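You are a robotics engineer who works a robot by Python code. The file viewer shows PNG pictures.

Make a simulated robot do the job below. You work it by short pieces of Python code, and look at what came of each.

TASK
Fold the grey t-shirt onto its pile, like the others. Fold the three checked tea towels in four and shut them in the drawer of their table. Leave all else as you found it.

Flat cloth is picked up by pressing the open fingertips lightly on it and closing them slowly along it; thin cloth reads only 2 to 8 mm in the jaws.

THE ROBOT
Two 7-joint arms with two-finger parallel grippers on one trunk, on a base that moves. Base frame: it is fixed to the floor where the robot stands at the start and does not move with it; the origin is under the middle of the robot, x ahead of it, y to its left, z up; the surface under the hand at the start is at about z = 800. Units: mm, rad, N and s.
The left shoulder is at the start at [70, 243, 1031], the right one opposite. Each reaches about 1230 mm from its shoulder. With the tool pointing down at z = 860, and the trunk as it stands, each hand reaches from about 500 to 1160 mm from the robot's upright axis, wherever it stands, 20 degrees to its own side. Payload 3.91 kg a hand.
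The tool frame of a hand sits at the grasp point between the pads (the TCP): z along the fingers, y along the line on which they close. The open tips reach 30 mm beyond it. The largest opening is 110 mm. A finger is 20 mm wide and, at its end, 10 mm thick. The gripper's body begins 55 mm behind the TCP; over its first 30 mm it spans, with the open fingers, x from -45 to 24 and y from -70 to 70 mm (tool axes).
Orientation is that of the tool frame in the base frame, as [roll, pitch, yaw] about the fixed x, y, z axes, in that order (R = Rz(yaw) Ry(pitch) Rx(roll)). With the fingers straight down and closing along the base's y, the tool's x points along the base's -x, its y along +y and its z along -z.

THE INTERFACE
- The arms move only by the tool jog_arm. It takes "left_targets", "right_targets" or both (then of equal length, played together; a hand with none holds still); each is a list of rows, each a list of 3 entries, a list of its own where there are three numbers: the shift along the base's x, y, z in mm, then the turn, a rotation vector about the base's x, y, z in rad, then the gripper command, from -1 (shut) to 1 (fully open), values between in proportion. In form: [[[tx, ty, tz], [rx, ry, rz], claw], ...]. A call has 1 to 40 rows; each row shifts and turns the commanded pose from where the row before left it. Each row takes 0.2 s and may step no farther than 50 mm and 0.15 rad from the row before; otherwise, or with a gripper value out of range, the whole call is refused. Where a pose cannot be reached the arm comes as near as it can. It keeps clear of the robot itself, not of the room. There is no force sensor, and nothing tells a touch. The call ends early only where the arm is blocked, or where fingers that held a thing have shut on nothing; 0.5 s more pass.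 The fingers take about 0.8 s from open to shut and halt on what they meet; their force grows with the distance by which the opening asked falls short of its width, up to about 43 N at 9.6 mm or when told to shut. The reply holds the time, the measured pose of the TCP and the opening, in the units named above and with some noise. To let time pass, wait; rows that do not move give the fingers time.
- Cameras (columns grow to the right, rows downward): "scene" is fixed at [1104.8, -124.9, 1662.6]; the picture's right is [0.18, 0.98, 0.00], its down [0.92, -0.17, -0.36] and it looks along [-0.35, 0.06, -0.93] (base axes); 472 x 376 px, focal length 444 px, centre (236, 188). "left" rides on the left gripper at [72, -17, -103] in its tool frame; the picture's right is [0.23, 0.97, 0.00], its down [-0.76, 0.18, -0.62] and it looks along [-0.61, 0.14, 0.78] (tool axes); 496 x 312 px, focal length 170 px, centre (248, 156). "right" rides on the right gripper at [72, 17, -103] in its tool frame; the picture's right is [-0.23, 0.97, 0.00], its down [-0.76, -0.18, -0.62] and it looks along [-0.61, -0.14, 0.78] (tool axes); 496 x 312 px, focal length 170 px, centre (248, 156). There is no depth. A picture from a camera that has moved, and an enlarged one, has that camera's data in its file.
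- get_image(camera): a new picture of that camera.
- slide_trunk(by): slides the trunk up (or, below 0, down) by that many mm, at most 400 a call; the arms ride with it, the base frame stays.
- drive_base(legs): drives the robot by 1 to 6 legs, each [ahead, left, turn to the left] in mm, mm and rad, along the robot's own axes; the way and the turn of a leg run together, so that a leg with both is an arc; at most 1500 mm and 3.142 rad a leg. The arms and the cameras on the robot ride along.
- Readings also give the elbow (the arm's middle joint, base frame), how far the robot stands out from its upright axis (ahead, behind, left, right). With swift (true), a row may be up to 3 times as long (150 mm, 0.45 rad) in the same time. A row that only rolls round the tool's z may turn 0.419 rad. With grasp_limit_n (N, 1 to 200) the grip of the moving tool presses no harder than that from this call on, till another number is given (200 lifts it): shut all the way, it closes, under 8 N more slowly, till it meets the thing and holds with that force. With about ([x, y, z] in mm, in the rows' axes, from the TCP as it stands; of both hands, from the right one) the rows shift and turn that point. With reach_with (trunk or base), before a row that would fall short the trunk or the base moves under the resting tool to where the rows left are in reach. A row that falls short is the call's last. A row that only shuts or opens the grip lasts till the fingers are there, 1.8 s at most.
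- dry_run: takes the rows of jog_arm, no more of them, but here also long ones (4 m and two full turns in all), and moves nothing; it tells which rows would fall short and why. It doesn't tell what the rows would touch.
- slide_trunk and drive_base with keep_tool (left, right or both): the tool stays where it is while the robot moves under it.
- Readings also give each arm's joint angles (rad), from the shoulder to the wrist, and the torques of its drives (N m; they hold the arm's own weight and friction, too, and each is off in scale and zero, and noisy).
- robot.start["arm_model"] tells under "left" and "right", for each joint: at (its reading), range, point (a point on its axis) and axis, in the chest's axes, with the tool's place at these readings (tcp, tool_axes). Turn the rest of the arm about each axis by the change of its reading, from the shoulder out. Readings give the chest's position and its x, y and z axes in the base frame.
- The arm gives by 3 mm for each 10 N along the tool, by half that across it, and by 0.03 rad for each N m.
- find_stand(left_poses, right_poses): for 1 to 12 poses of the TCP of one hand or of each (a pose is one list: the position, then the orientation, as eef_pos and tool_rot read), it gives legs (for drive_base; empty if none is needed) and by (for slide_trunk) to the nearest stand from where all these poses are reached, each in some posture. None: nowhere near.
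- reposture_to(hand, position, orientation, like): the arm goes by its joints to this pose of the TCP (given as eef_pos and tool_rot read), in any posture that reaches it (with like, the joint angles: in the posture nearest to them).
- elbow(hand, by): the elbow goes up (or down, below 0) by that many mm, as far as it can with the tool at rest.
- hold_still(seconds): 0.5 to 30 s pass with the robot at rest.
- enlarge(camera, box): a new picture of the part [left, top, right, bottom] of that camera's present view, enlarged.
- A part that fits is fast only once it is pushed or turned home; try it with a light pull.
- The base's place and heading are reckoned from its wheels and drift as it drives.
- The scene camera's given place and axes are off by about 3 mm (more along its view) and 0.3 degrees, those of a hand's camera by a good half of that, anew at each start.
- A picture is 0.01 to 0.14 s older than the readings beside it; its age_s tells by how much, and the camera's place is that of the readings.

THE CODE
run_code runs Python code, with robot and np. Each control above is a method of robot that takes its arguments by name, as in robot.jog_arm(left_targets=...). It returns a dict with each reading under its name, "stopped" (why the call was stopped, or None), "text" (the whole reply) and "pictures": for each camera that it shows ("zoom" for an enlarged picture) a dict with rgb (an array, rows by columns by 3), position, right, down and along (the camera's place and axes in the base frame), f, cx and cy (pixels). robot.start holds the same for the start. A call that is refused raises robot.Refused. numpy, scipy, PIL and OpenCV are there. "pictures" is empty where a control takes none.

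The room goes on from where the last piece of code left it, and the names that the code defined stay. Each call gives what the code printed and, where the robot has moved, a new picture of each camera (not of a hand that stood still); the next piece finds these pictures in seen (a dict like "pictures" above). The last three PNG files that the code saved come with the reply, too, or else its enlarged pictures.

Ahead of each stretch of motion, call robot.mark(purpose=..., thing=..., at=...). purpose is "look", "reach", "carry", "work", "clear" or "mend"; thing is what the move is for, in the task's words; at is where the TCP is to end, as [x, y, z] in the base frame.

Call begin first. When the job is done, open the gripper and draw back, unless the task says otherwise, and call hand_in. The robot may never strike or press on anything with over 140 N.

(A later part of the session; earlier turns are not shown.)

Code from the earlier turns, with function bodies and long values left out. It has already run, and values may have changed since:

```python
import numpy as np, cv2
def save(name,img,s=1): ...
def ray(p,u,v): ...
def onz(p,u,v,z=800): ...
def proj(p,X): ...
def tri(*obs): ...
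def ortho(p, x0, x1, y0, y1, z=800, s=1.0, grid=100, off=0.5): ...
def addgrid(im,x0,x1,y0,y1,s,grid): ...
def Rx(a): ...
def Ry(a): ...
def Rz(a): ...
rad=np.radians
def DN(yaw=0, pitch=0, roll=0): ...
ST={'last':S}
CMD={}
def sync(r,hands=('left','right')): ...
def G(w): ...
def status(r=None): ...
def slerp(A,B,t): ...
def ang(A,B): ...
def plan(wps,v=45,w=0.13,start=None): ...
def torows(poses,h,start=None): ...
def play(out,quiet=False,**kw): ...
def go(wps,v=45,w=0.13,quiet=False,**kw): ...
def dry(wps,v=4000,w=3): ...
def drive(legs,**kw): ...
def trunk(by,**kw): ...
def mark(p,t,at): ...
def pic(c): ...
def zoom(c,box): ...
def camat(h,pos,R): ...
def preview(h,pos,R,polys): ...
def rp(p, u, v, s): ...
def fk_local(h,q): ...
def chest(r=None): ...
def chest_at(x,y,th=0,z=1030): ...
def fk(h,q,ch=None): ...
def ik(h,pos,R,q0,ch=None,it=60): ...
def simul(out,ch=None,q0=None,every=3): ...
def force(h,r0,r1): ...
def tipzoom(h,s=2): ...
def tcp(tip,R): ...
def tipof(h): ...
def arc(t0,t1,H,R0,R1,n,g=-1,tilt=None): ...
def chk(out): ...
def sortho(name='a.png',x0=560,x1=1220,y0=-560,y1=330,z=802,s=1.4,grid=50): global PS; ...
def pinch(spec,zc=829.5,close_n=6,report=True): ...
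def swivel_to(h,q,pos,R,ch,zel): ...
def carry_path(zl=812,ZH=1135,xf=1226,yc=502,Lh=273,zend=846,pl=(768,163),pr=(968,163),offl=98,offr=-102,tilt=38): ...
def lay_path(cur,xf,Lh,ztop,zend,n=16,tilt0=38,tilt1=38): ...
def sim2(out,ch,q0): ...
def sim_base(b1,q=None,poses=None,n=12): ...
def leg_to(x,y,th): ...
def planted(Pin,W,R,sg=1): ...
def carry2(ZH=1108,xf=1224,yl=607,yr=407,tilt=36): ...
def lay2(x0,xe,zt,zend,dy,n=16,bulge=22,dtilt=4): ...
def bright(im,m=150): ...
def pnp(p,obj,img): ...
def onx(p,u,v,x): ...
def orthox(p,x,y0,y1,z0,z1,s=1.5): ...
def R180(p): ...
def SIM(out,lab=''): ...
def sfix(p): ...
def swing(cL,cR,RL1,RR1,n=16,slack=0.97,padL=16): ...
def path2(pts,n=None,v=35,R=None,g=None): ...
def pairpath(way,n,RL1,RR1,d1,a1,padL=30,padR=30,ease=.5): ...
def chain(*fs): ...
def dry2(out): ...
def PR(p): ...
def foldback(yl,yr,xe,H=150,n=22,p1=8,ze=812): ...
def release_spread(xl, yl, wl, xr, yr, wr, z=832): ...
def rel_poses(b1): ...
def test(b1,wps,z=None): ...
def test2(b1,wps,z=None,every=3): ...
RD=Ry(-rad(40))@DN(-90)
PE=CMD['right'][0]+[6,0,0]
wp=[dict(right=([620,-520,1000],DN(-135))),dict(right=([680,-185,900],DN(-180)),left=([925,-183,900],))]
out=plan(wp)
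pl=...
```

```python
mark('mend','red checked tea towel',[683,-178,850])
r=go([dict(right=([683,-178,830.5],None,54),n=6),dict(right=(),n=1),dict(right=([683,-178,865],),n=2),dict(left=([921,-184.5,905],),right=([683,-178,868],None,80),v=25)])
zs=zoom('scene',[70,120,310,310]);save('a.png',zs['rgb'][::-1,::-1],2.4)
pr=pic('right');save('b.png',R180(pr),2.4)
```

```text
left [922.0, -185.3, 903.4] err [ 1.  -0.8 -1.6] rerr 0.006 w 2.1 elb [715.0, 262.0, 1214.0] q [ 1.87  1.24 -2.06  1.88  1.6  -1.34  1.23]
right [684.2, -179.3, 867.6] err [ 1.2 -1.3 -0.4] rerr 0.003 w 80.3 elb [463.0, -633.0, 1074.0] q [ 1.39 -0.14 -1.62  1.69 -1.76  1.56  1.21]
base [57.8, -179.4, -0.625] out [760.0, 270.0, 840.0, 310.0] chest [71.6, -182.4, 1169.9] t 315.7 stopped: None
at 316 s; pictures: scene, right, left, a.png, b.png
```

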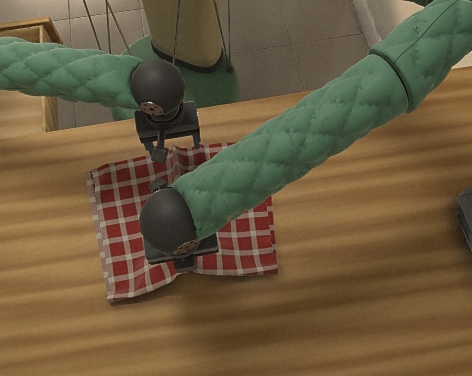

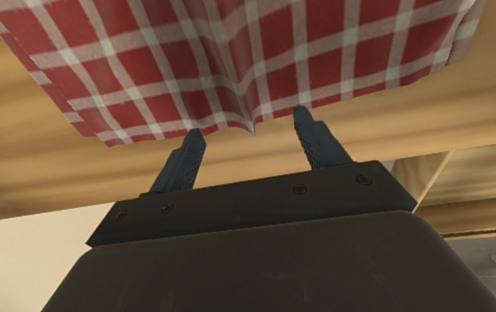

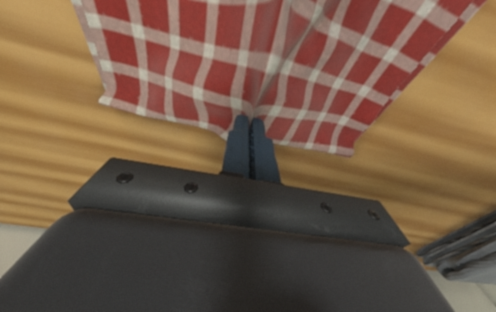

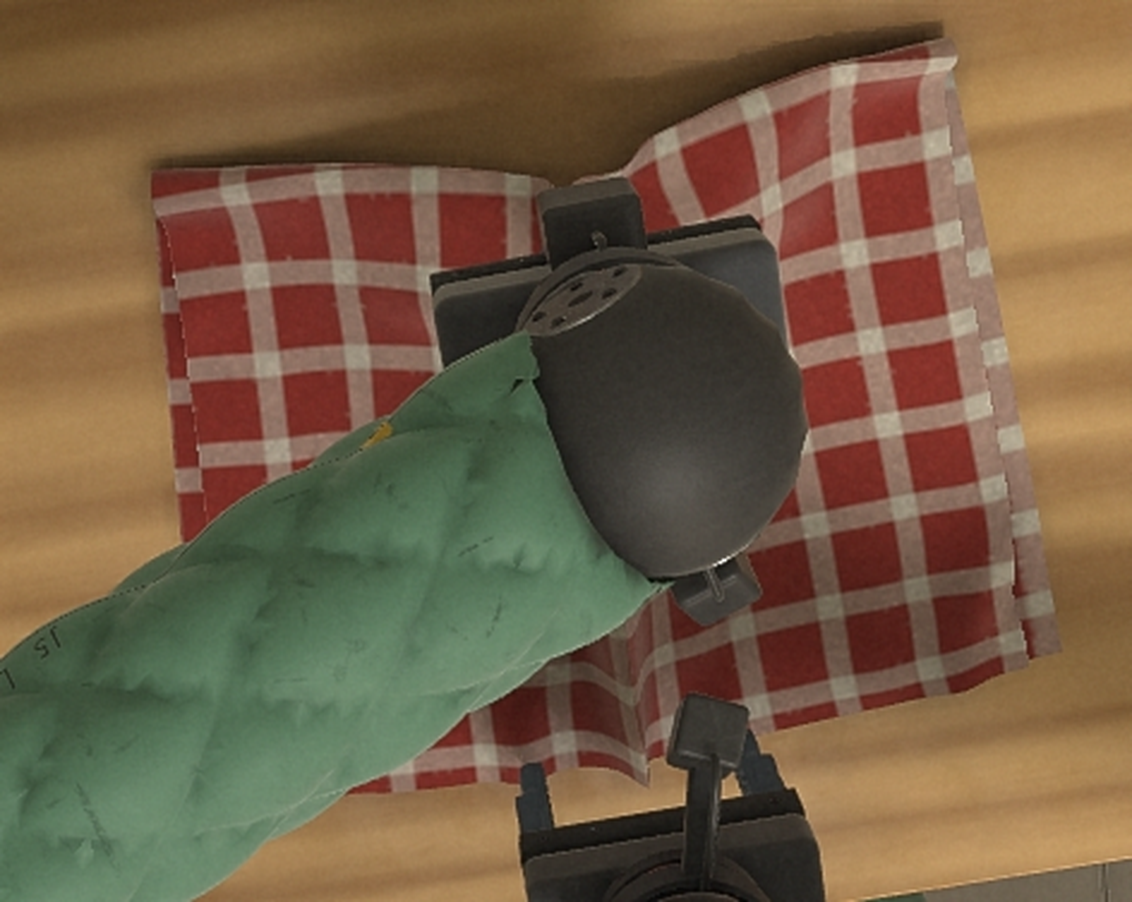

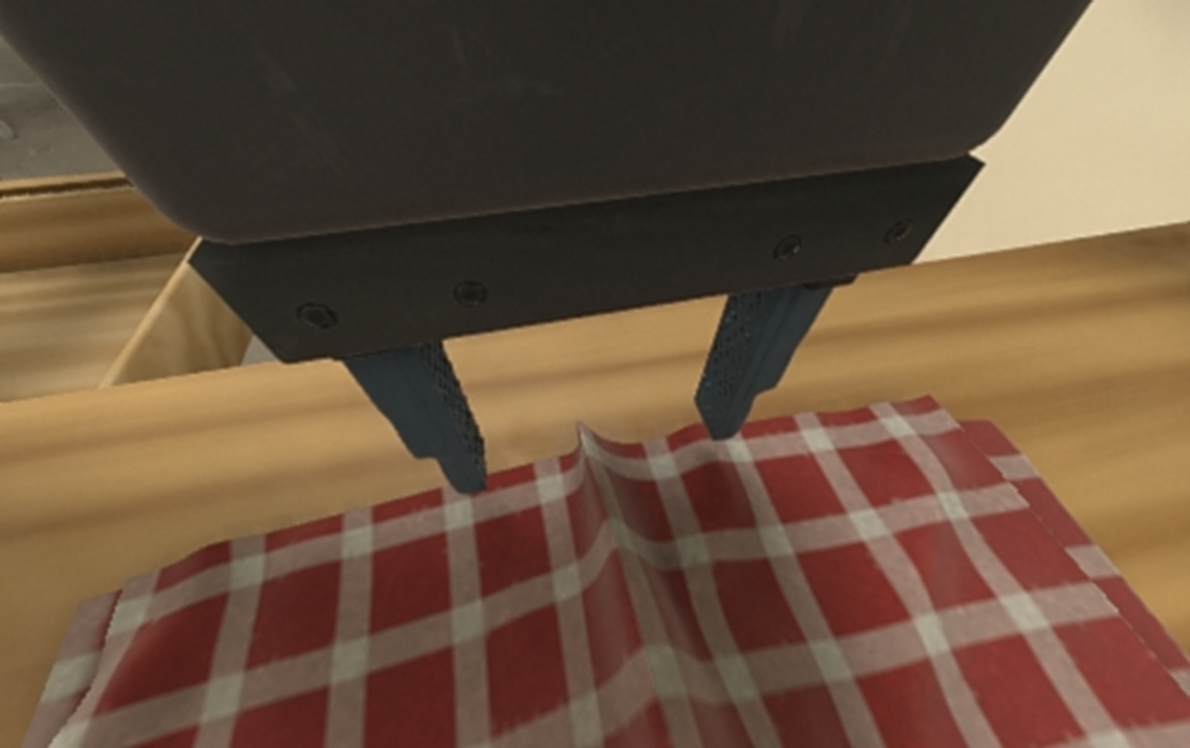

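```python
status()
```

```text
left [922.0, -185.3, 903.4] err [ 1.  -0.8 -1.6] rerr 0.006 w 2.1 elb [715.0, 262.0, 1214.0] q [ 1.87  1.24 -2.06  1.88  1.6  -1.34  1.23]
right [684.2, -179.3, 867.6] err [ 1.2 -1.3 -0.4] rerr 0.003 w 80.3 elb [463.0, -633.0, 1074.0] q [ 1.39 -0.14 -1.62  1.69 -1.76  1.56  1.21]
base [57.8, -179.4, -0.625] out [760.0, 270.0, 840.0, 310.0] chest [71.6, -182.4, 1169.9] t 315.7 stopped: None
at 316 s; pictures: none, as the robot has not moved
```

```python
pr=pic('right');pl=pic('left');ps=pic('scene')
save('a.png',R180(pr) if False else pr['rgb'],2)
save('b.png',ortho(pr,600,1000,-450,80,z=803,s=1.8,grid=50),1)
save('c.png',ps['rgb'],2)
```

```text
at 316 s; pictures: a.png, b.png, c.png
```

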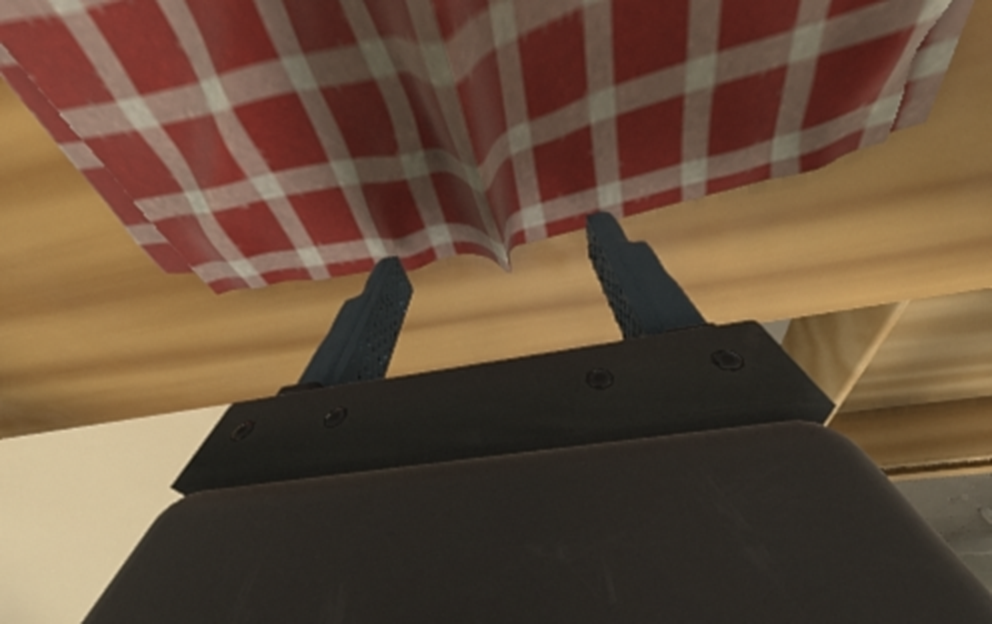

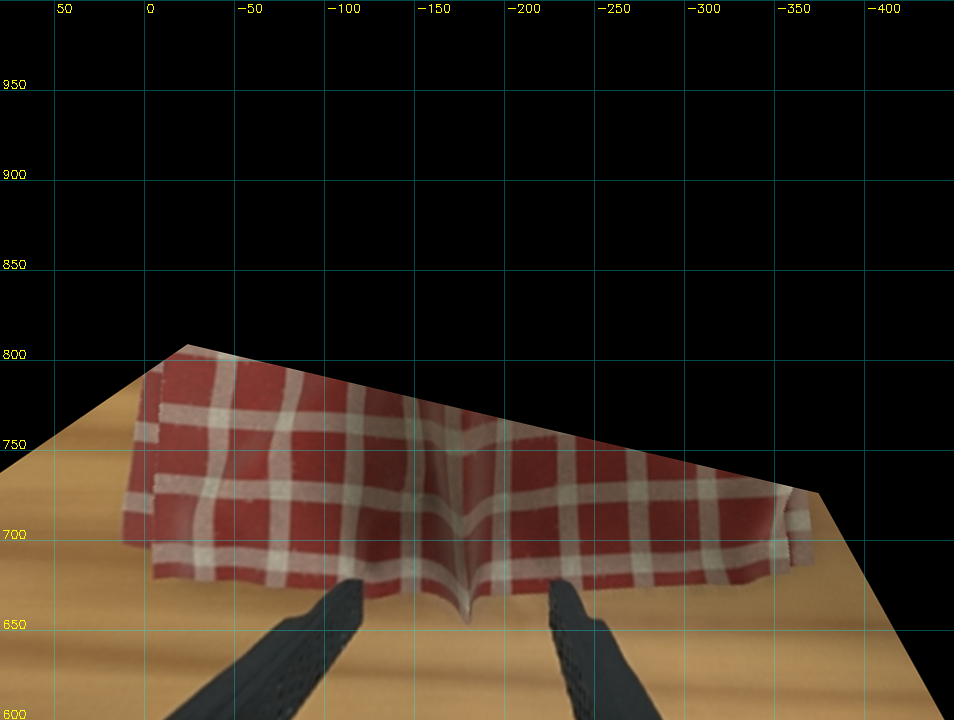

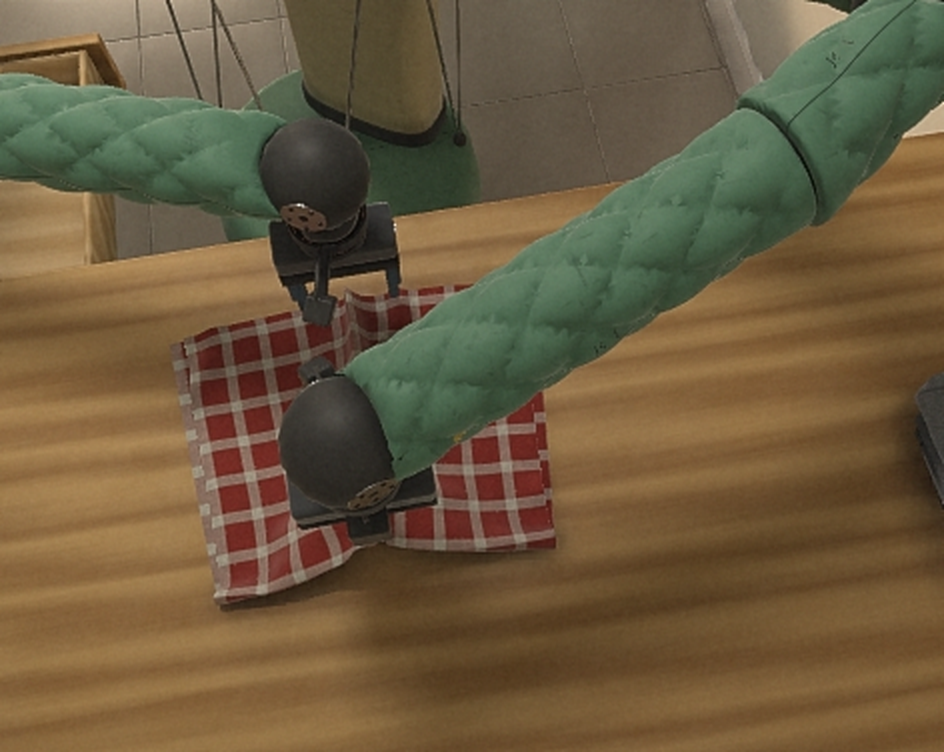

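```python
mark('reach','red tea towel, middle of its near edge',[704,-180,828])
R=DN(-180)
go([dict(right=([704,-180,840],R,72),v=20)],quiet=True);r0=ST['last']
r1=go([dict(right=([704,-180,828.5],),v=5)],quiet=True)
print(r1['right_eef_pos'],force('right',r0,r1))
pa=pic('right')
r=go([dict(right=(None,None,44),n=6)])
pb=pic('right')
save('a.png',np.vstack([pa['rgb'][:200],pb['rgb'][:200]]),2)
sortho('b.png',600,1020,-430,80,s=1.8)
```

```text
[705.2, -181.3, 832.0] [ 1.9 -0.4  9.8]
left [922.5, -184.9, 903.2] err [ 1.5 -0.4 -1.8] rerr 0.006 w 2.1 elb [715.0, 262.0, 1214.0] q [ 1.87  1.24 -2.06  1.87  1.6  -1.34  1.23]
right [705.6, -181.3, 832.0] err [ 1.6 -1.3  3.5] rerr 0.005 w 41.9 elb [463.0, -624.0, 1058.0] q [ 1.36 -0.16 -1.66  1.61 -1.78  1.53  1.16]
base [57.9, -179.4, -0.625] out [760.0, 270.0, 840.0, 310.0] chest [71.2, -182.4, 1169.9] t 319.4 stopped: None
at 319 s; pictures: scene, right, a.png, b.png
```

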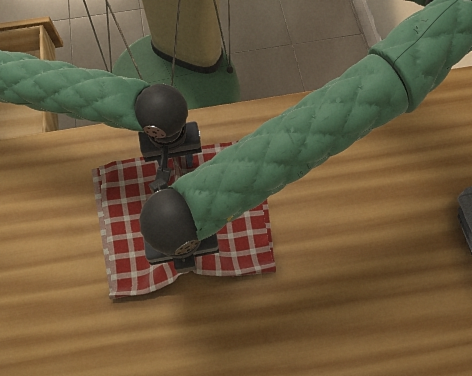

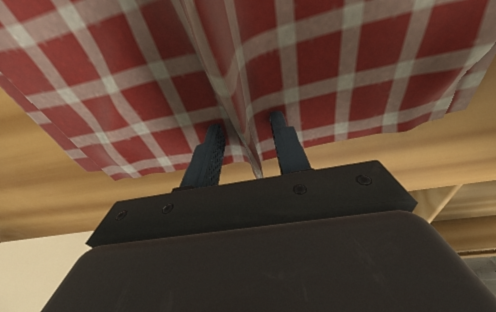

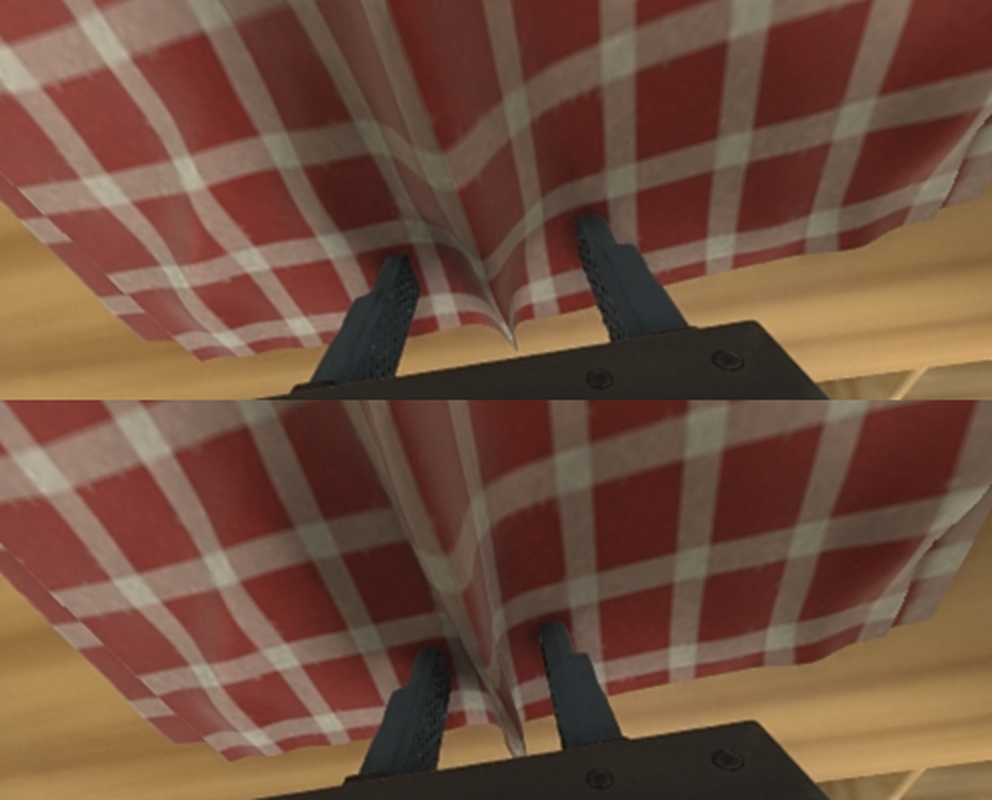

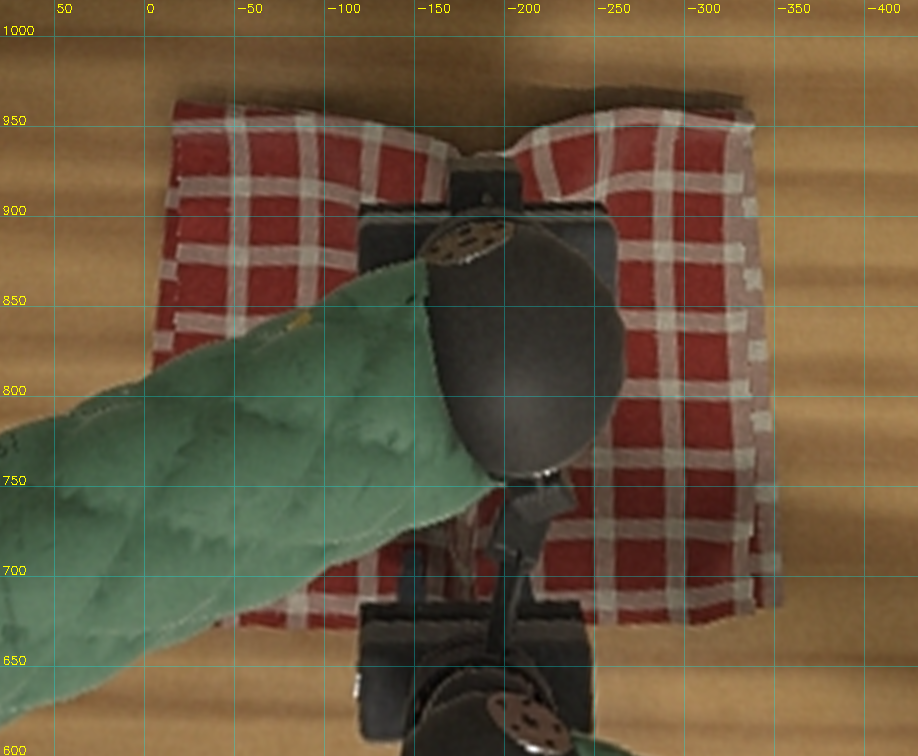

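```python
r=go([dict(right=(None,None,0),n=8),dict(right=(),n=2)])
save('a.png',pic('right')['rgb'],2)
sortho('b.png',600,1020,-430,80,s=1.8)
```

```text
left [922.4, -185.0, 903.4] err [ 1.4 -0.5 -1.6] rerr 0.006 w 2.1 elb [715.0, 262.0, 1214.0] q [ 1.87  1.24 -2.06  1.87  1.6  -1.34  1.23]
right [705.6, -181.0, 832.0] err [ 1.6 -1.   3.5] rerr 0.004 w 3.5 elb [464.0, -623.0, 1058.0] q [ 1.36 -0.16 -1.66  1.62 -1.79  1.52  1.17]
base [57.9, -179.4, -0.625] out [760.0, 270.0, 840.0, 310.0] chest [71.2, -182.5, 1170.0] t 328.0 stopped: None
at 328 s; pictures: scene, right, a.png, b.png
```

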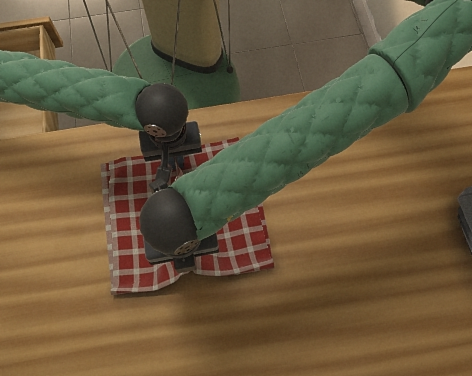

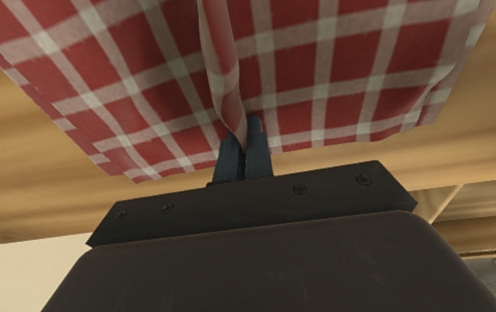

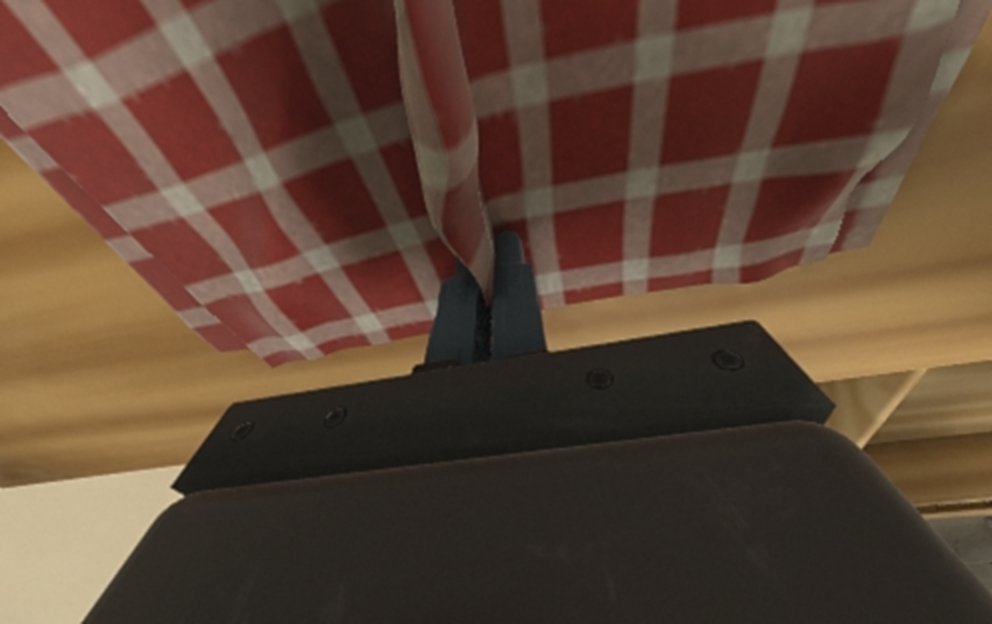

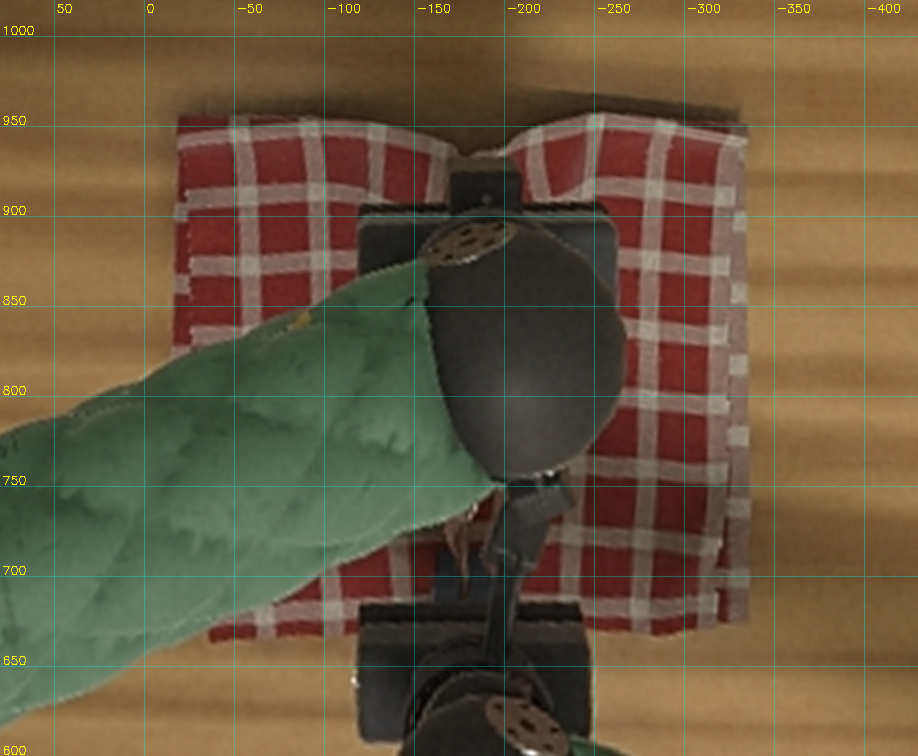

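```python
mark('work','red tea towel, second fold',[700,-182,1050])
out=path2(dict(left=[[921,-184,915],[919,-184,1045]],right=[[702,-181,880],[700,-182,1018]]),n=10)
chk(out); 
r=play(out)
save('a.png',np.hstack([pic('left')['rgb'],pic('right')['rgb']]),1.5)
save('b.png',pic('scene')['rgb'],2)
```

```text
left 10 max step 23.5 0.000
right 10 max step 25.5 0.000
left [919.6, -185.0, 1073.7] err [ 0.6 -1.  -1.3] rerr 0.006 w 2.1 elb [702.0, 272.0, 1254.0] q [ 2.06  1.25 -1.97  1.88  1.73 -1.59  1.22]
right [701.1, -183.1, 1047.8] err [ 1.1 -1.1 -0.2] rerr 0.006 w 3.5 elb [474.0, -629.0, 1174.0] q [ 1.57 -0.16 -1.43  1.66 -1.57  1.71  1.2 ]
base [57.8, -179.4, -0.625] out [750.0, 270.0, 840.0, 310.0] chest [71.8, -182.4, 1169.4] t 331.2 stopped: None
at 332 s; pictures: scene, right, left, a.png, b.png
```

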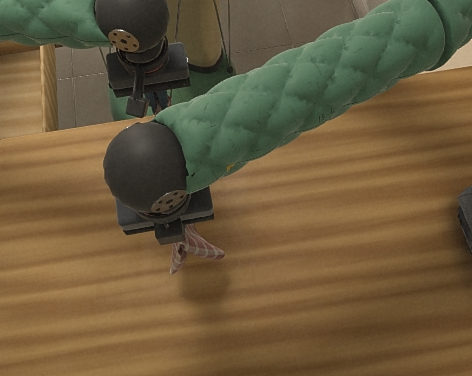

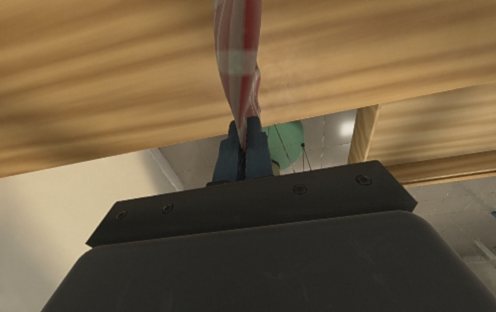

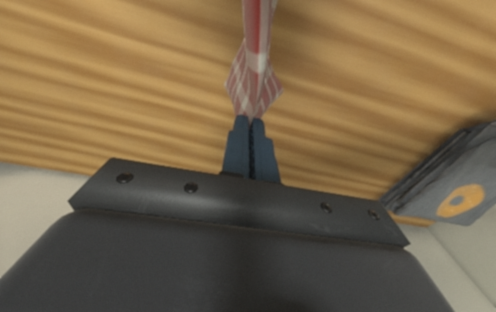

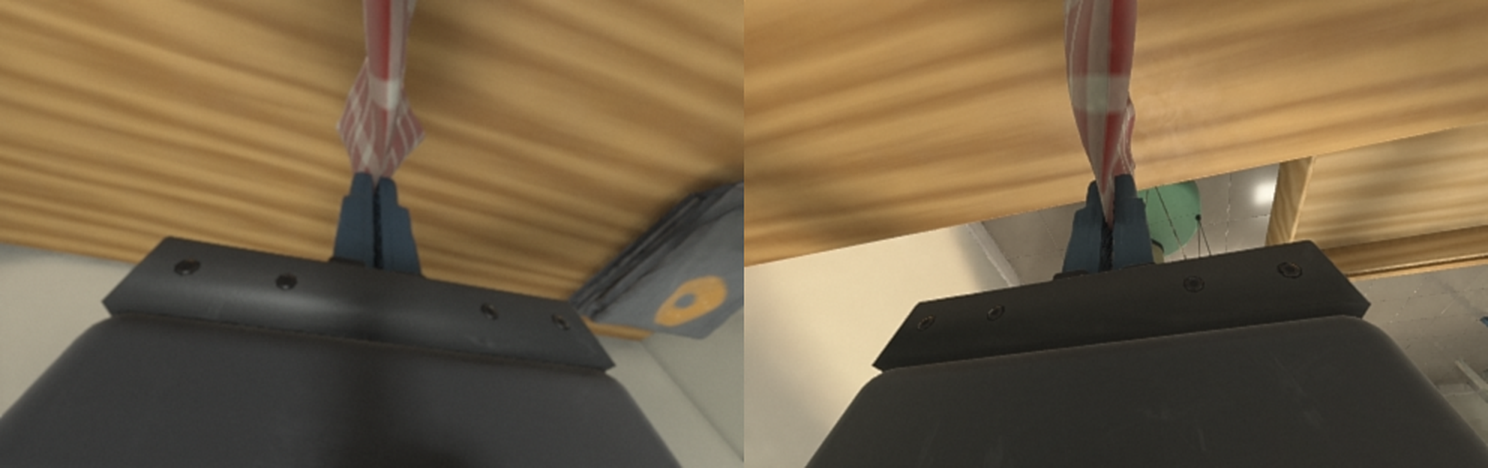

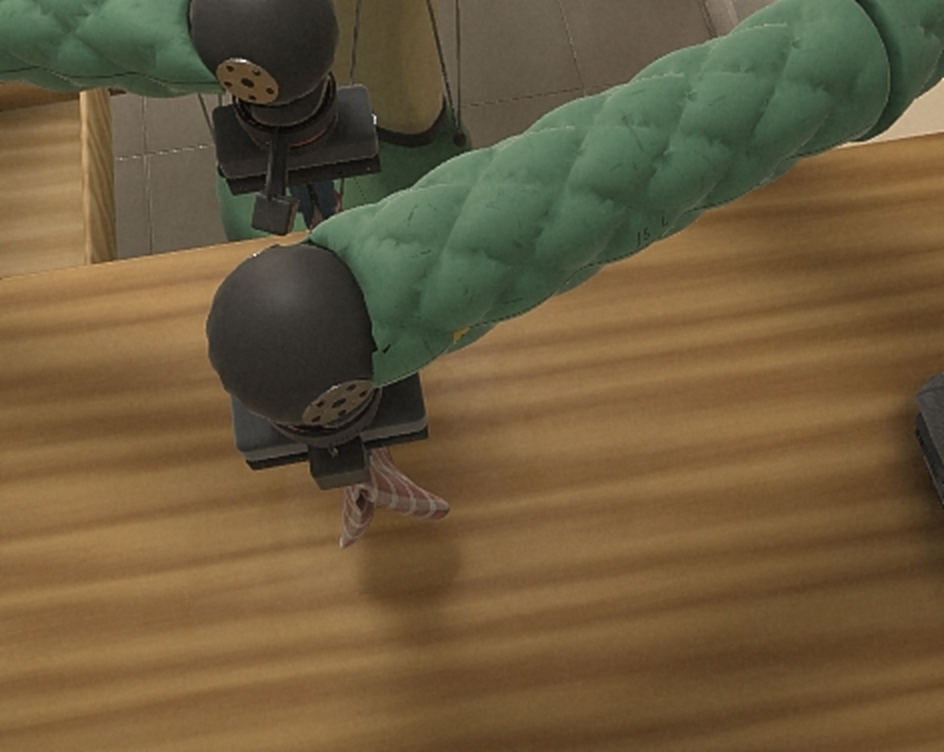

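```python
z=zoom('scene',[150,210,250,290]);save('a.png',z['rgb'],1.5)
def TL(t): return dict(left=Rx(rad(t))@DN(0),right=Rx(rad(t))@DN(-180))   # t>0: fingers point to +y
print(TL(20)['left'][:,2])
for b1 in [(90,-200,-1.45),(110,-200,-1.3),(140,-190,-1.45)]:
    print(b1,{h:rel_poses(b1)[h][0].round() for h in ('left','right')})
    T=TL(20);T0=TL(0)
    wps=[dict(left=(tcp([507,-720,910],T0['left']),T0['left']),right=(tcp([288,-720,882],T0['right']),T0['right'])),
         dict(left=(tcp([507,-1080,715],T['left']),T['left']),right=(tcp([288,-1052,712],T['right']),T['right']))]
    test2(b1,wps,every=4)
```

```text
[ 0.          0.34202014 -0.93969262]
(90, -200, -1.45) {'left': array([ 671., -836., 1075.]), 'right': array([ 524., -673., 1048.])}
left 3 [ 577. -770.  998.] e0.000 elb [ 863. -361. 1237.] [ 2.    1.26 -2.03  2.1   1.66 -1.47  1.9 ]
left 7 [ 507. -757.  920.] e0.000 elb [ 847. -417. 1232.] [ 1.9   1.16 -2.08  2.16  1.59 -1.35  2.42]
left 11 [ 507. -905.  842.] e0.000 elb [ 774. -558. 1215.] [ 1.74  0.87 -2.08  1.72  1.74 -1.32  2.23]
left 15 [  507. -1053.   763.] e0.000 elb [ 654. -679. 1147.] [ 1.56  0.56 -2.04  1.13  1.9  -1.43  1.94]
left 16 [  507. -1090.   743.] e0.000 elb [ 607. -706. 1119.] [ 1.5   0.46 -2.03  0.92  1.93 -1.48  1.84]
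left worst 0.000 elbow min [ 607. -706. 1119.] max [ 863. -361. 1249.]
right 3 [ 389. -700.  970.] e0.000 elb [ -92. -834. 1123.] [ 1.48  0.1  -1.51  1.9  -1.64  1.65  0.7 ]
right 7 [ 288. -754.  895.] e0.000 elb [-208. -827. 1087.] [ 1.41  0.31 -1.58  1.97 -1.7   1.57  0.21]
right 11 [ 288. -891.  826.] e0.000 elb [-200. -822. 1053.] [ 1.35  0.29 -1.58  1.6  -1.61  1.53 -0.14]
right 15 [  288. -1028.   757.] e0.000 elb [-125. -818. 1025.] [ 1.3   0.15 -1.57  1.08 -1.52  1.57 -0.53]
right 16 [  288. -1062.   740.] e0.000 elb [ -89. -814. 1019.] [ 1.29  0.09 -1.56  0.9  -1.5   1.59 -0.64]
right worst 0.000 elbow min [-212. -835. 1019.] max [  12. -814. 1157.]
(110, -200, -1.3) {'left': array([ 779., -742., 1075.]), 'right': array([ 610., -603., 1048.])}
left 3 [ 658. -732. 1015.] e0.000 elb [ 890. -291. 1255.] [ 1.99  1.17 -2.01  2.04  1.7  -1.46  1.75]
left 7 [ 537. -722.  955.] e0.000 elb [ 870. -366. 1259.] [ 1.92  1.03 -2.03  2.17  1.63 -1.34  2.32]
left 11 [ 507. -831.  881.] e0.000 elb [ 813. -493. 1238.] [ 1.78  0.78 -2.04  1.88  1.7  -1.3   2.33]
left 15 [ 507. -979.  802.] e0.000 elb [ 715. -612. 1177.] [ 1.62  0.5  -2.02  1.35  1.84 -1.38  2.08]
left 18 [  507. -1090.   743.] e0.001 elb [ 579. -691. 1096.] [ 1.46  0.2  -2.    0.73  1.92 -1.53  1.78]
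left worst 0.001 elbow min [ 579. -691. 1096.] max [ 894. -260. 1259.]
right 3 [ 467. -655.  988.] e0.000 elb [  11. -857. 1130.] [ 1.49  0.12 -1.48  1.92 -1.62  1.67  0.87]
right 7 [ 324. -707.  927.] e0.000 elb [-151. -865. 1101.] [ 1.43  0.42 -1.54  2.12 -1.69  1.61  0.47]
right 11 [ 288. -823.  860.] e0.000 elb [-212. -852. 1071.] [ 1.36  0.53 -1.56  1.92 -1.67  1.53  0.09]
right 15 [ 288. -960.  792.] e0.000 elb [-183. -850. 1042.] [ 1.31  0.48 -1.55  1.52 -1.56  1.52 -0.27]
right 18 [  288. -1062.   740.] e0.000 elb [-116. -850. 1020.] [ 1.28  0.35 -1.54  1.11 -1.49  1.56 -0.56]
right worst 0.000 elbow min [-212. -868. 1020.] max [ 122. -822. 1159.]
(140, -190, -1.45) {'left': array([ 721., -826., 1075.]), 'right': array([ 574., -663., 1048.])}
left 3 [ 614. -773. 1008.] e0.000 elb [ 907. -370. 1245.] [ 2.    1.22 -2.02  2.08  1.68 -1.47  1.86]
left 7 [ 507. -720.  940.] e0.000 elb [ 891. -419. 1242.] [ 1.92  1.13 -2.06  2.27  1.57 -1.34  2.55]
left 11 [ 507. -868.  861.] e0.000 elb [ 823. -548. 1226.] [ 1.77  0.87 -2.06  1.85  1.71 -1.3   2.36]
left 15 [  507. -1016.   783.] e0.000 elb [ 716. -660. 1166.] [ 1.6   0.59 -2.04  1.3   1.87 -1.39  2.08]
left 17 [  507. -1090.   743.] e0.000 elb [ 630. -710. 1115.] [ 1.49  0.4  -2.02  0.91  1.94 -1.49  1.89]
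left worst 0.000 elbow min [ 630. -710. 1115.] max [ 909. -360. 1251.]
right 3 [ 431. -692.  980.] e0.000 elb [ -50. -825. 1127.] [ 1.48  0.11 -1.49  1.91 -1.63  1.66  0.76]
right 7 [ 288. -720.  912.] e0.000 elb [-204. -811. 1096.] [ 1.43  0.4  -1.57  2.1  -1.71  1.59  0.26]
right 11 [ 288. -857.  843.] e0.000 elb [-205. -805. 1063.] [ 1.36  0.4  -1.57  1.76 -1.64  1.54 -0.09]
right 15 [ 288. -994.  775.] e0.000 elb [-145. -808. 1033.] [ 1.31  0.28 -1.57  1.29 -1.54  1.55 -0.45]
right 17 [  288. -1062.   740.] e0.000 elb [ -83. -807. 1021.] [ 1.29  0.17 -1.56  0.96 -1.5   1.59 -0.66]
right worst 0.000 elbow min [-212. -825. 1021.] max [  60. -805. 1158.]
at 332 s; pictures: a.png
```

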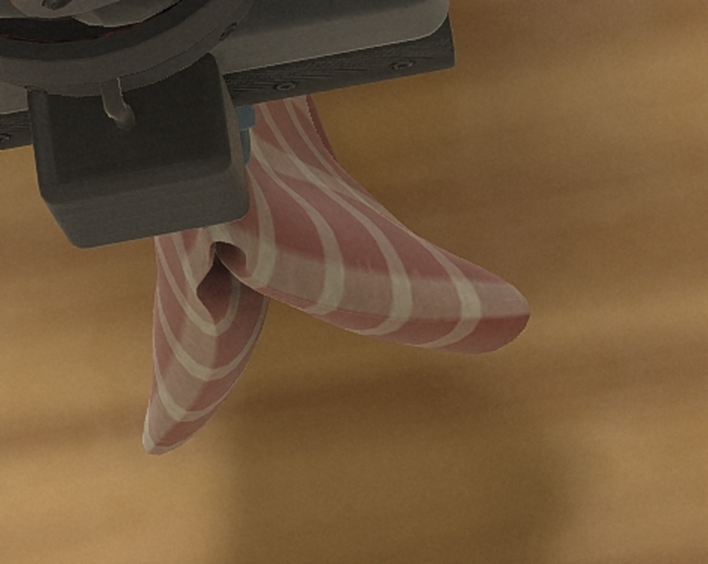

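```python
mark('carry','red tea towel into the drawer',[288,-740,925])
r=drive([leg_to(85,-190,-1.45)])
if not r['stopped']:
    T0=TL(0)
    out=pairpath([[470,-745,1010],[395,-740,930]],9,T0['left'],T0['right'],219,0)
    # keep the left tips 27 mm higher
    for i,(a,b) in enumerate(zip(out['left'],out['right'])):
        dz=a[0][2]-b[0][2];a[0][2]+=(27-dz)/2;b[0][2]-=(27-dz)/2
    chk(out);SIM(out);print(dry2(out))
    save('a.png',np.vstack([pic('left')['rgb'],pic('right')['rgb']]),1.5)
```

```text
left [653.4, -839.3, 1073.5] err [0. 0. 0.] rerr 0.000 w 1.9 elb [853.0, -373.0, 1254.0] q [ 2.06  1.25 -1.96  1.88  1.73 -1.59  1.23]
right [510.1, -674.5, 1047.4] err [0. 0. 0.] rerr 0.000 w 3.5 elb [26.0, -800.0, 1173.0] q [ 1.57 -0.16 -1.43  1.66 -1.57  1.71  1.2 ]
base [86.6, -192.7, -1.466] out [750.0, 270.0, 840.0, 310.0] chest [94.3, -202.7, 1169.4] t 334.6 stopped: None
left 9 max step 29.8 0.121
right 9 max step 36.5 0.120
 left err 0.001 elb y -393.0 -380.0 zmin 1236.0 q end [ 1.98  1.22 -2.05  2.23  1.62 -1.42  2.44] qmin [ 1.98  1.22 -2.05  1.89  1.62 -1.58  1.31] qmax [ 2.06  1.24 -1.97  2.23  1.73 -1.42  2.44]
 right err 0.000 elb y -828.0 -807.0 zmin 1106.0 q end [ 1.44  0.29 -1.51  2.   -1.68  1.64  0.24] qmin [ 1.44 -0.12 -1.51  1.7  -1.68  1.64  0.24] qmax [ 1.55  0.29 -1.43  2.   -1.56  1.71  1.13]
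every row is in reach
True
at 336 s; pictures: scene, right, left, a.png
```

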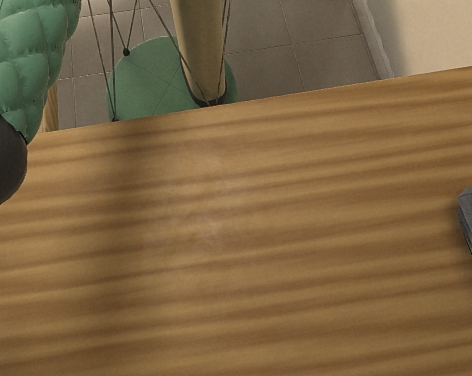

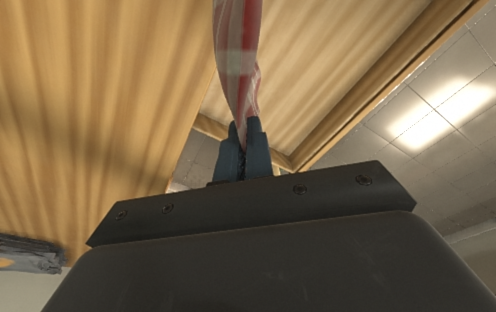

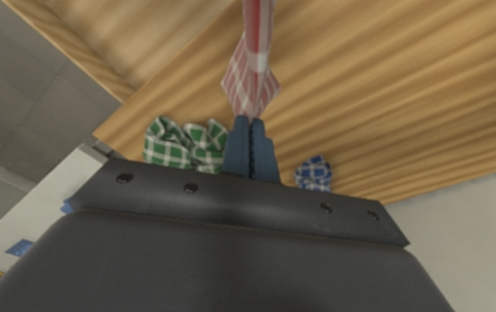

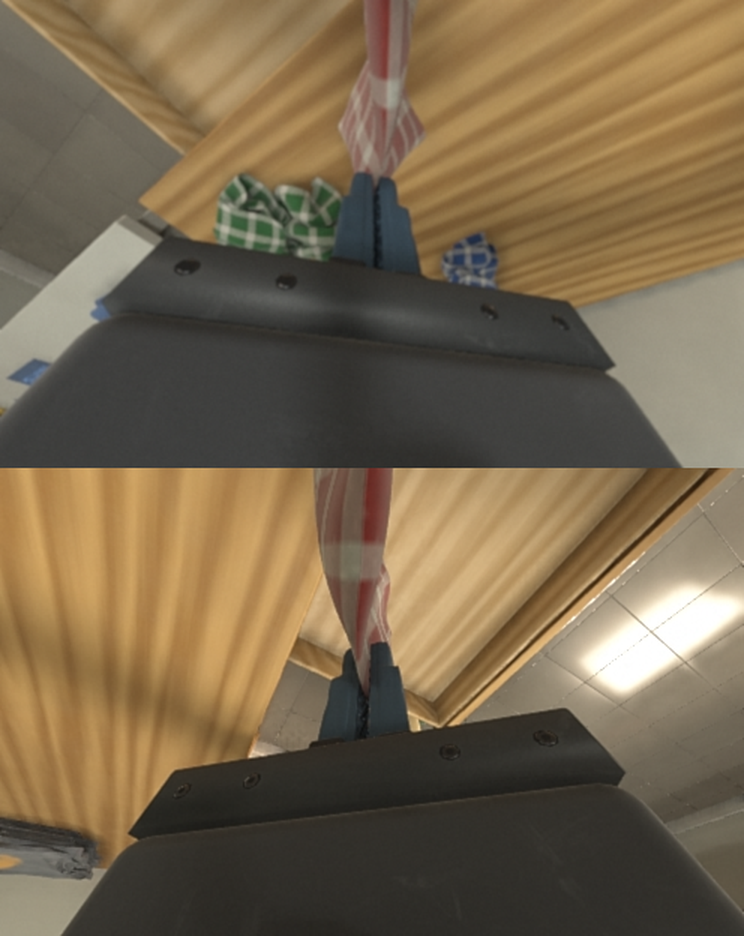

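```python
pl=pic('left');pr=pic('right')
def both(x0,x1,y0,y1,z,s=1.0,grid=50):
    return np.hstack([ortho(pl,x0,x1,y0,y1,z=z,s=s,grid=grid),ortho(pr,x0,x1,y0,y1,z=z,s=s,grid=grid)])
save('a.png',both(150,700,-1300,-380,761,s=.9))
save('b.png',both(450,1000,-1300,-380,800,s=.9))
```

```text
at 337 s; pictures: a.png, b.png
```

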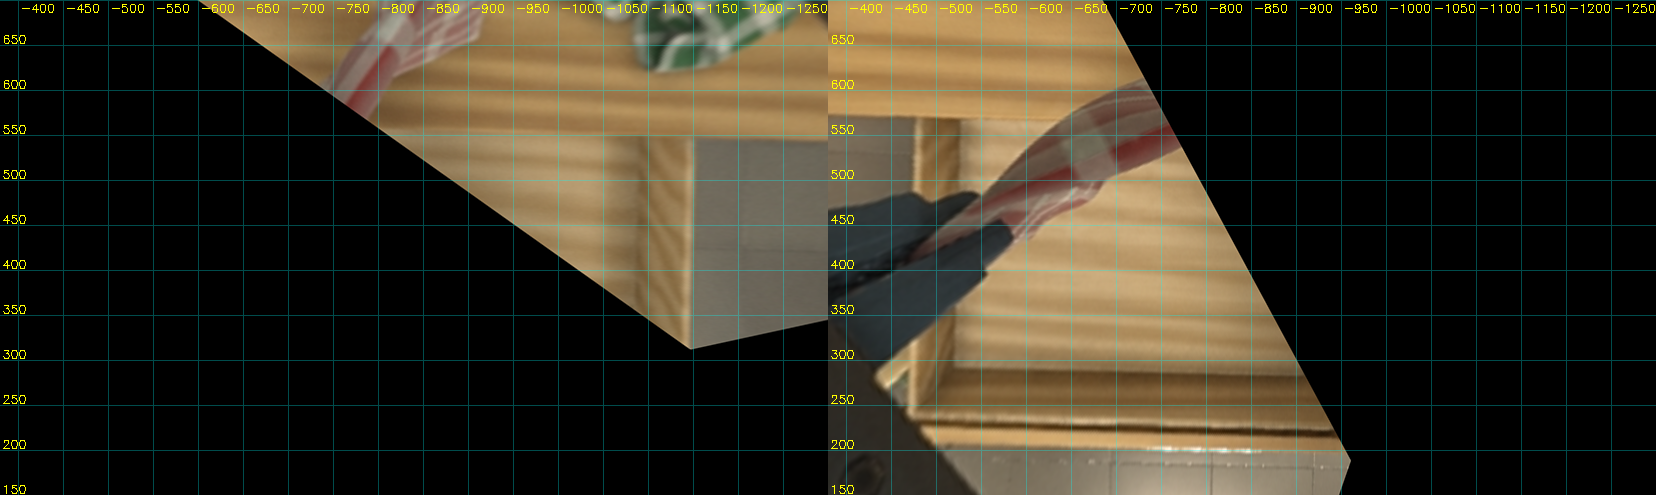

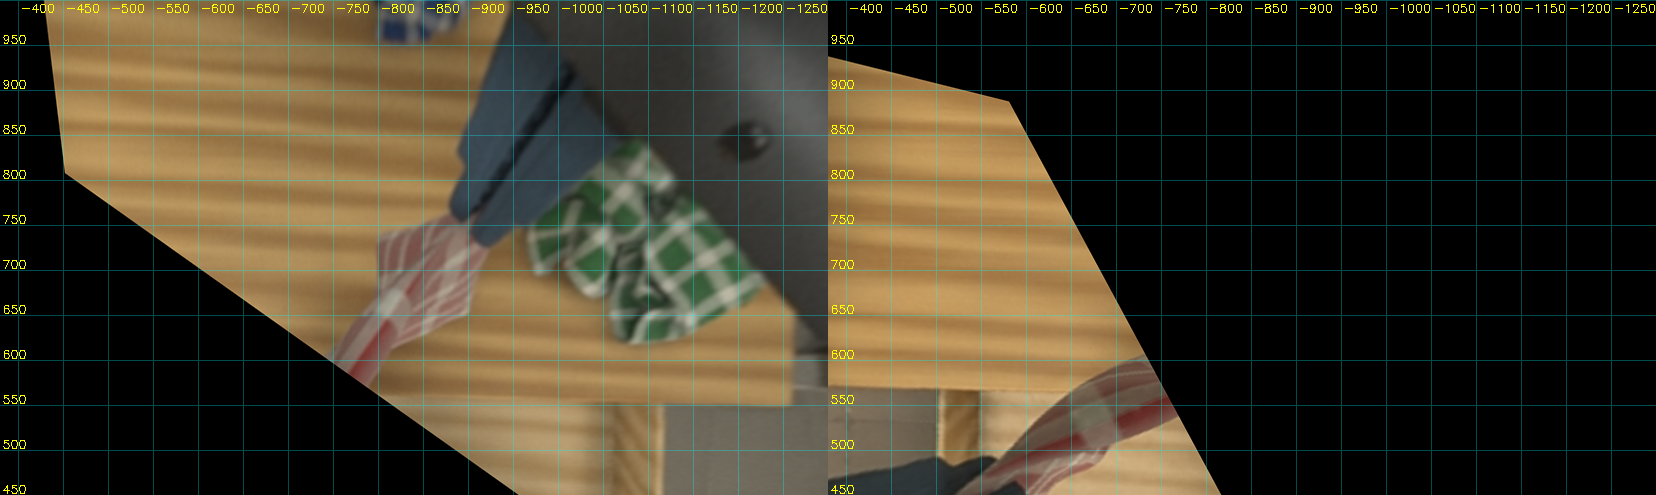

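```python
A=-1.4
def TL(t,a=A): return dict(left=Rz(rad(a))@Rx(rad(t))@DN(0),right=Rz(rad(a))@Rx(rad(t))@DN(-180))
def dx_(y): return (y+1000)*np.tan(rad(-A))
T0=TL(0);T=TL(20)
def appr():
    o=pairpath([[455,-745,1015],[391,-725,935]],9,T0['left'],T0['right'],219,A)
    for a,b in zip(o['left'],o['right']):
        dz=a[0][2]-b[0][2];a[0][2]+=(27-dz)/2;b[0][2]-=(27-dz)/2
    return o
def lay():
    P=[(-745,850,0,27),(-800,820,5,27),(-880,792,10,24),(-970,752,20,15),(-1054,713,28,3)]
    return path2(dict(left=[[495+dx_(y-d),y-d,z+u] for y,z,d,u in P],right=[[276+dx_(y),y,z] for y,z,d,u in P]),n=20,R=T)
out=chain(appr,lay);chk(out);SIM(out)
if dry2(out):
    mark('carry','red tea towel into the drawer',out['right'][-1][0])
    r=play(out)
    save('a.png',np.vstack([pic('left')['rgb'],pic('right')['rgb']]),1.7)
```

```text
left 29 max step 32.2 0.117
right 29 max step 37.1 0.117
 left err 0.001 elb y -711.0 -384.0 zmin 1119.0 q end [ 1.51  0.47 -2.04  0.93  1.93 -1.48  1.85] qmin [ 1.51  0.47 -2.1   0.93  1.58 -1.58  1.31] qmax [ 2.06  1.24 -1.97  2.26  1.93 -1.32  2.43]
 right err 0.000 elb y -828.0 -803.0 zmin 1015.0 q end [ 1.27  0.08 -1.53  0.88 -1.53  1.61 -0.65] qmin [ 1.27 -0.11 -1.56  0.88 -1.72  1.55 -0.65] qmax [ 1.55  0.31 -1.42  2.04 -1.53  1.72  1.13]
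every row is in reach
left [492.8, -1090.8, 744.0] err [ 0.1  1.5 -0.2] rerr 0.003 w 2.1 elb [613.0, -702.0, 1133.0] q [ 1.53  0.5  -2.04  1.    1.92 -1.47  1.87]
right [276.0, -1064.1, 741.1] err [ 1.6  0.2 -0.1] rerr 0.005 w 3.5 elb [-110.0, -805.0, 1019.0] q [ 1.28  0.09 -1.53  0.94 -1.53  1.6  -0.61]
base [86.7, -192.6, -1.464] out [1060.0, 270.0, 570.0, 340.0] chest [90.8, -207.0, 1169.9] t 343.6 stopped: None
at 344 s; pictures: scene, right, left, a.png
```

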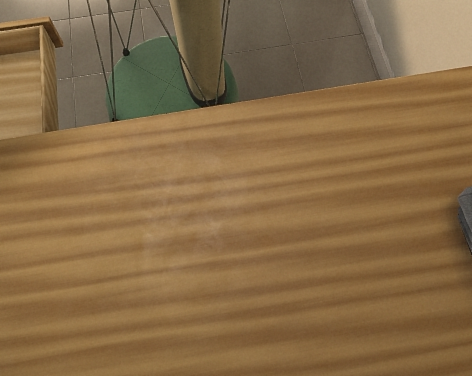

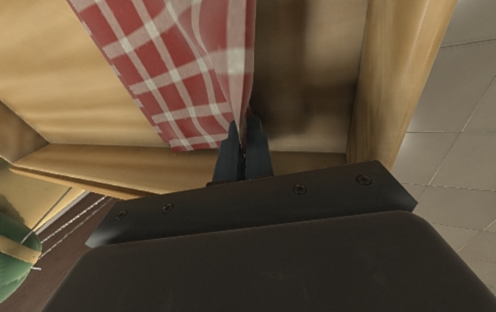

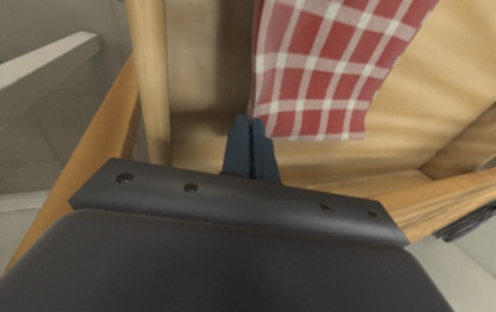

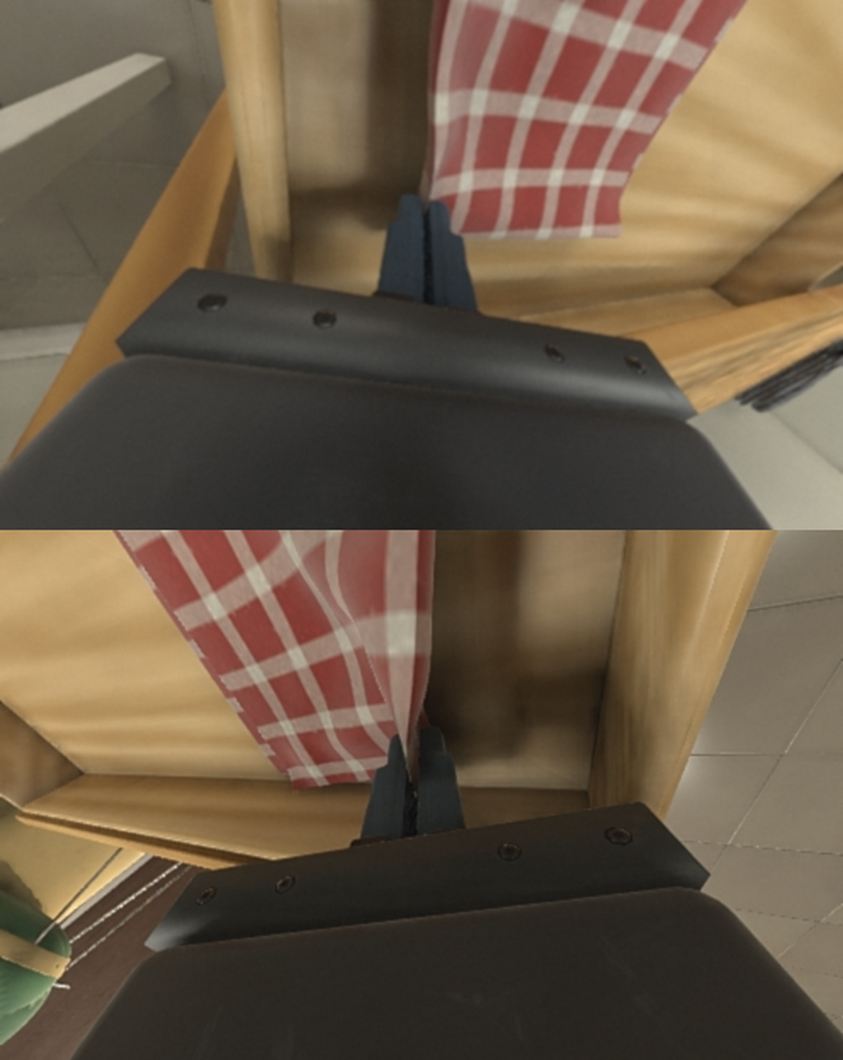

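```python
ax=T['left'][:,2]
pL=CMD['left'][0];pR=CMD['right'][0]
mark('clear','red tea towel',pR-ax*75+[0,0,90])
r=go([dict(left=(None,None,14),right=(None,None,16),n=3),dict(left=(),right=(),n=1),
      dict(left=(pL-ax*40,None,18),right=(pR-ax*40+[0,-4,0],None,20),n=3),
      dict(left=(pL-ax*75,),right=(pR-ax*75+[0,-10,0],),n=2),
      dict(left=(pL-ax*75+[-10,50,100],TL(8)['left'],40),right=(pR-ax*75+[-10,40,100],TL(8)['right'],40),n=4)])
pl=pic('left');pr=pic('right')
save('a.png',np.vstack([pl['rgb'],pr['rgb']]),1.7)
save('b.png',both(200,600,-1180,-800,690,s=1.8))
```

```text
left [484.2, -1066.1, 915.8] err [2.1 1.8 1.1] rerr 0.005 w 40.2 elb [689.0, -643.0, 1241.0] q [ 1.77  0.68 -2.01  1.36  1.85 -1.42  2.05]
right [264.6, -1049.0, 912.5] err [0.8 0.9 0.8] rerr 0.006 w 39.7 elb [-181.0, -824.0, 1111.0] q [ 1.45  0.23 -1.5   1.28 -1.57  1.63 -0.39]
base [86.7, -192.5, -1.464] out [1000.0, 270.0, 660.0, 410.0] chest [90.8, -206.3, 1169.5] t 347.8 stopped: None
at 348 s; pictures: scene, right, left, a.png, b.png
```

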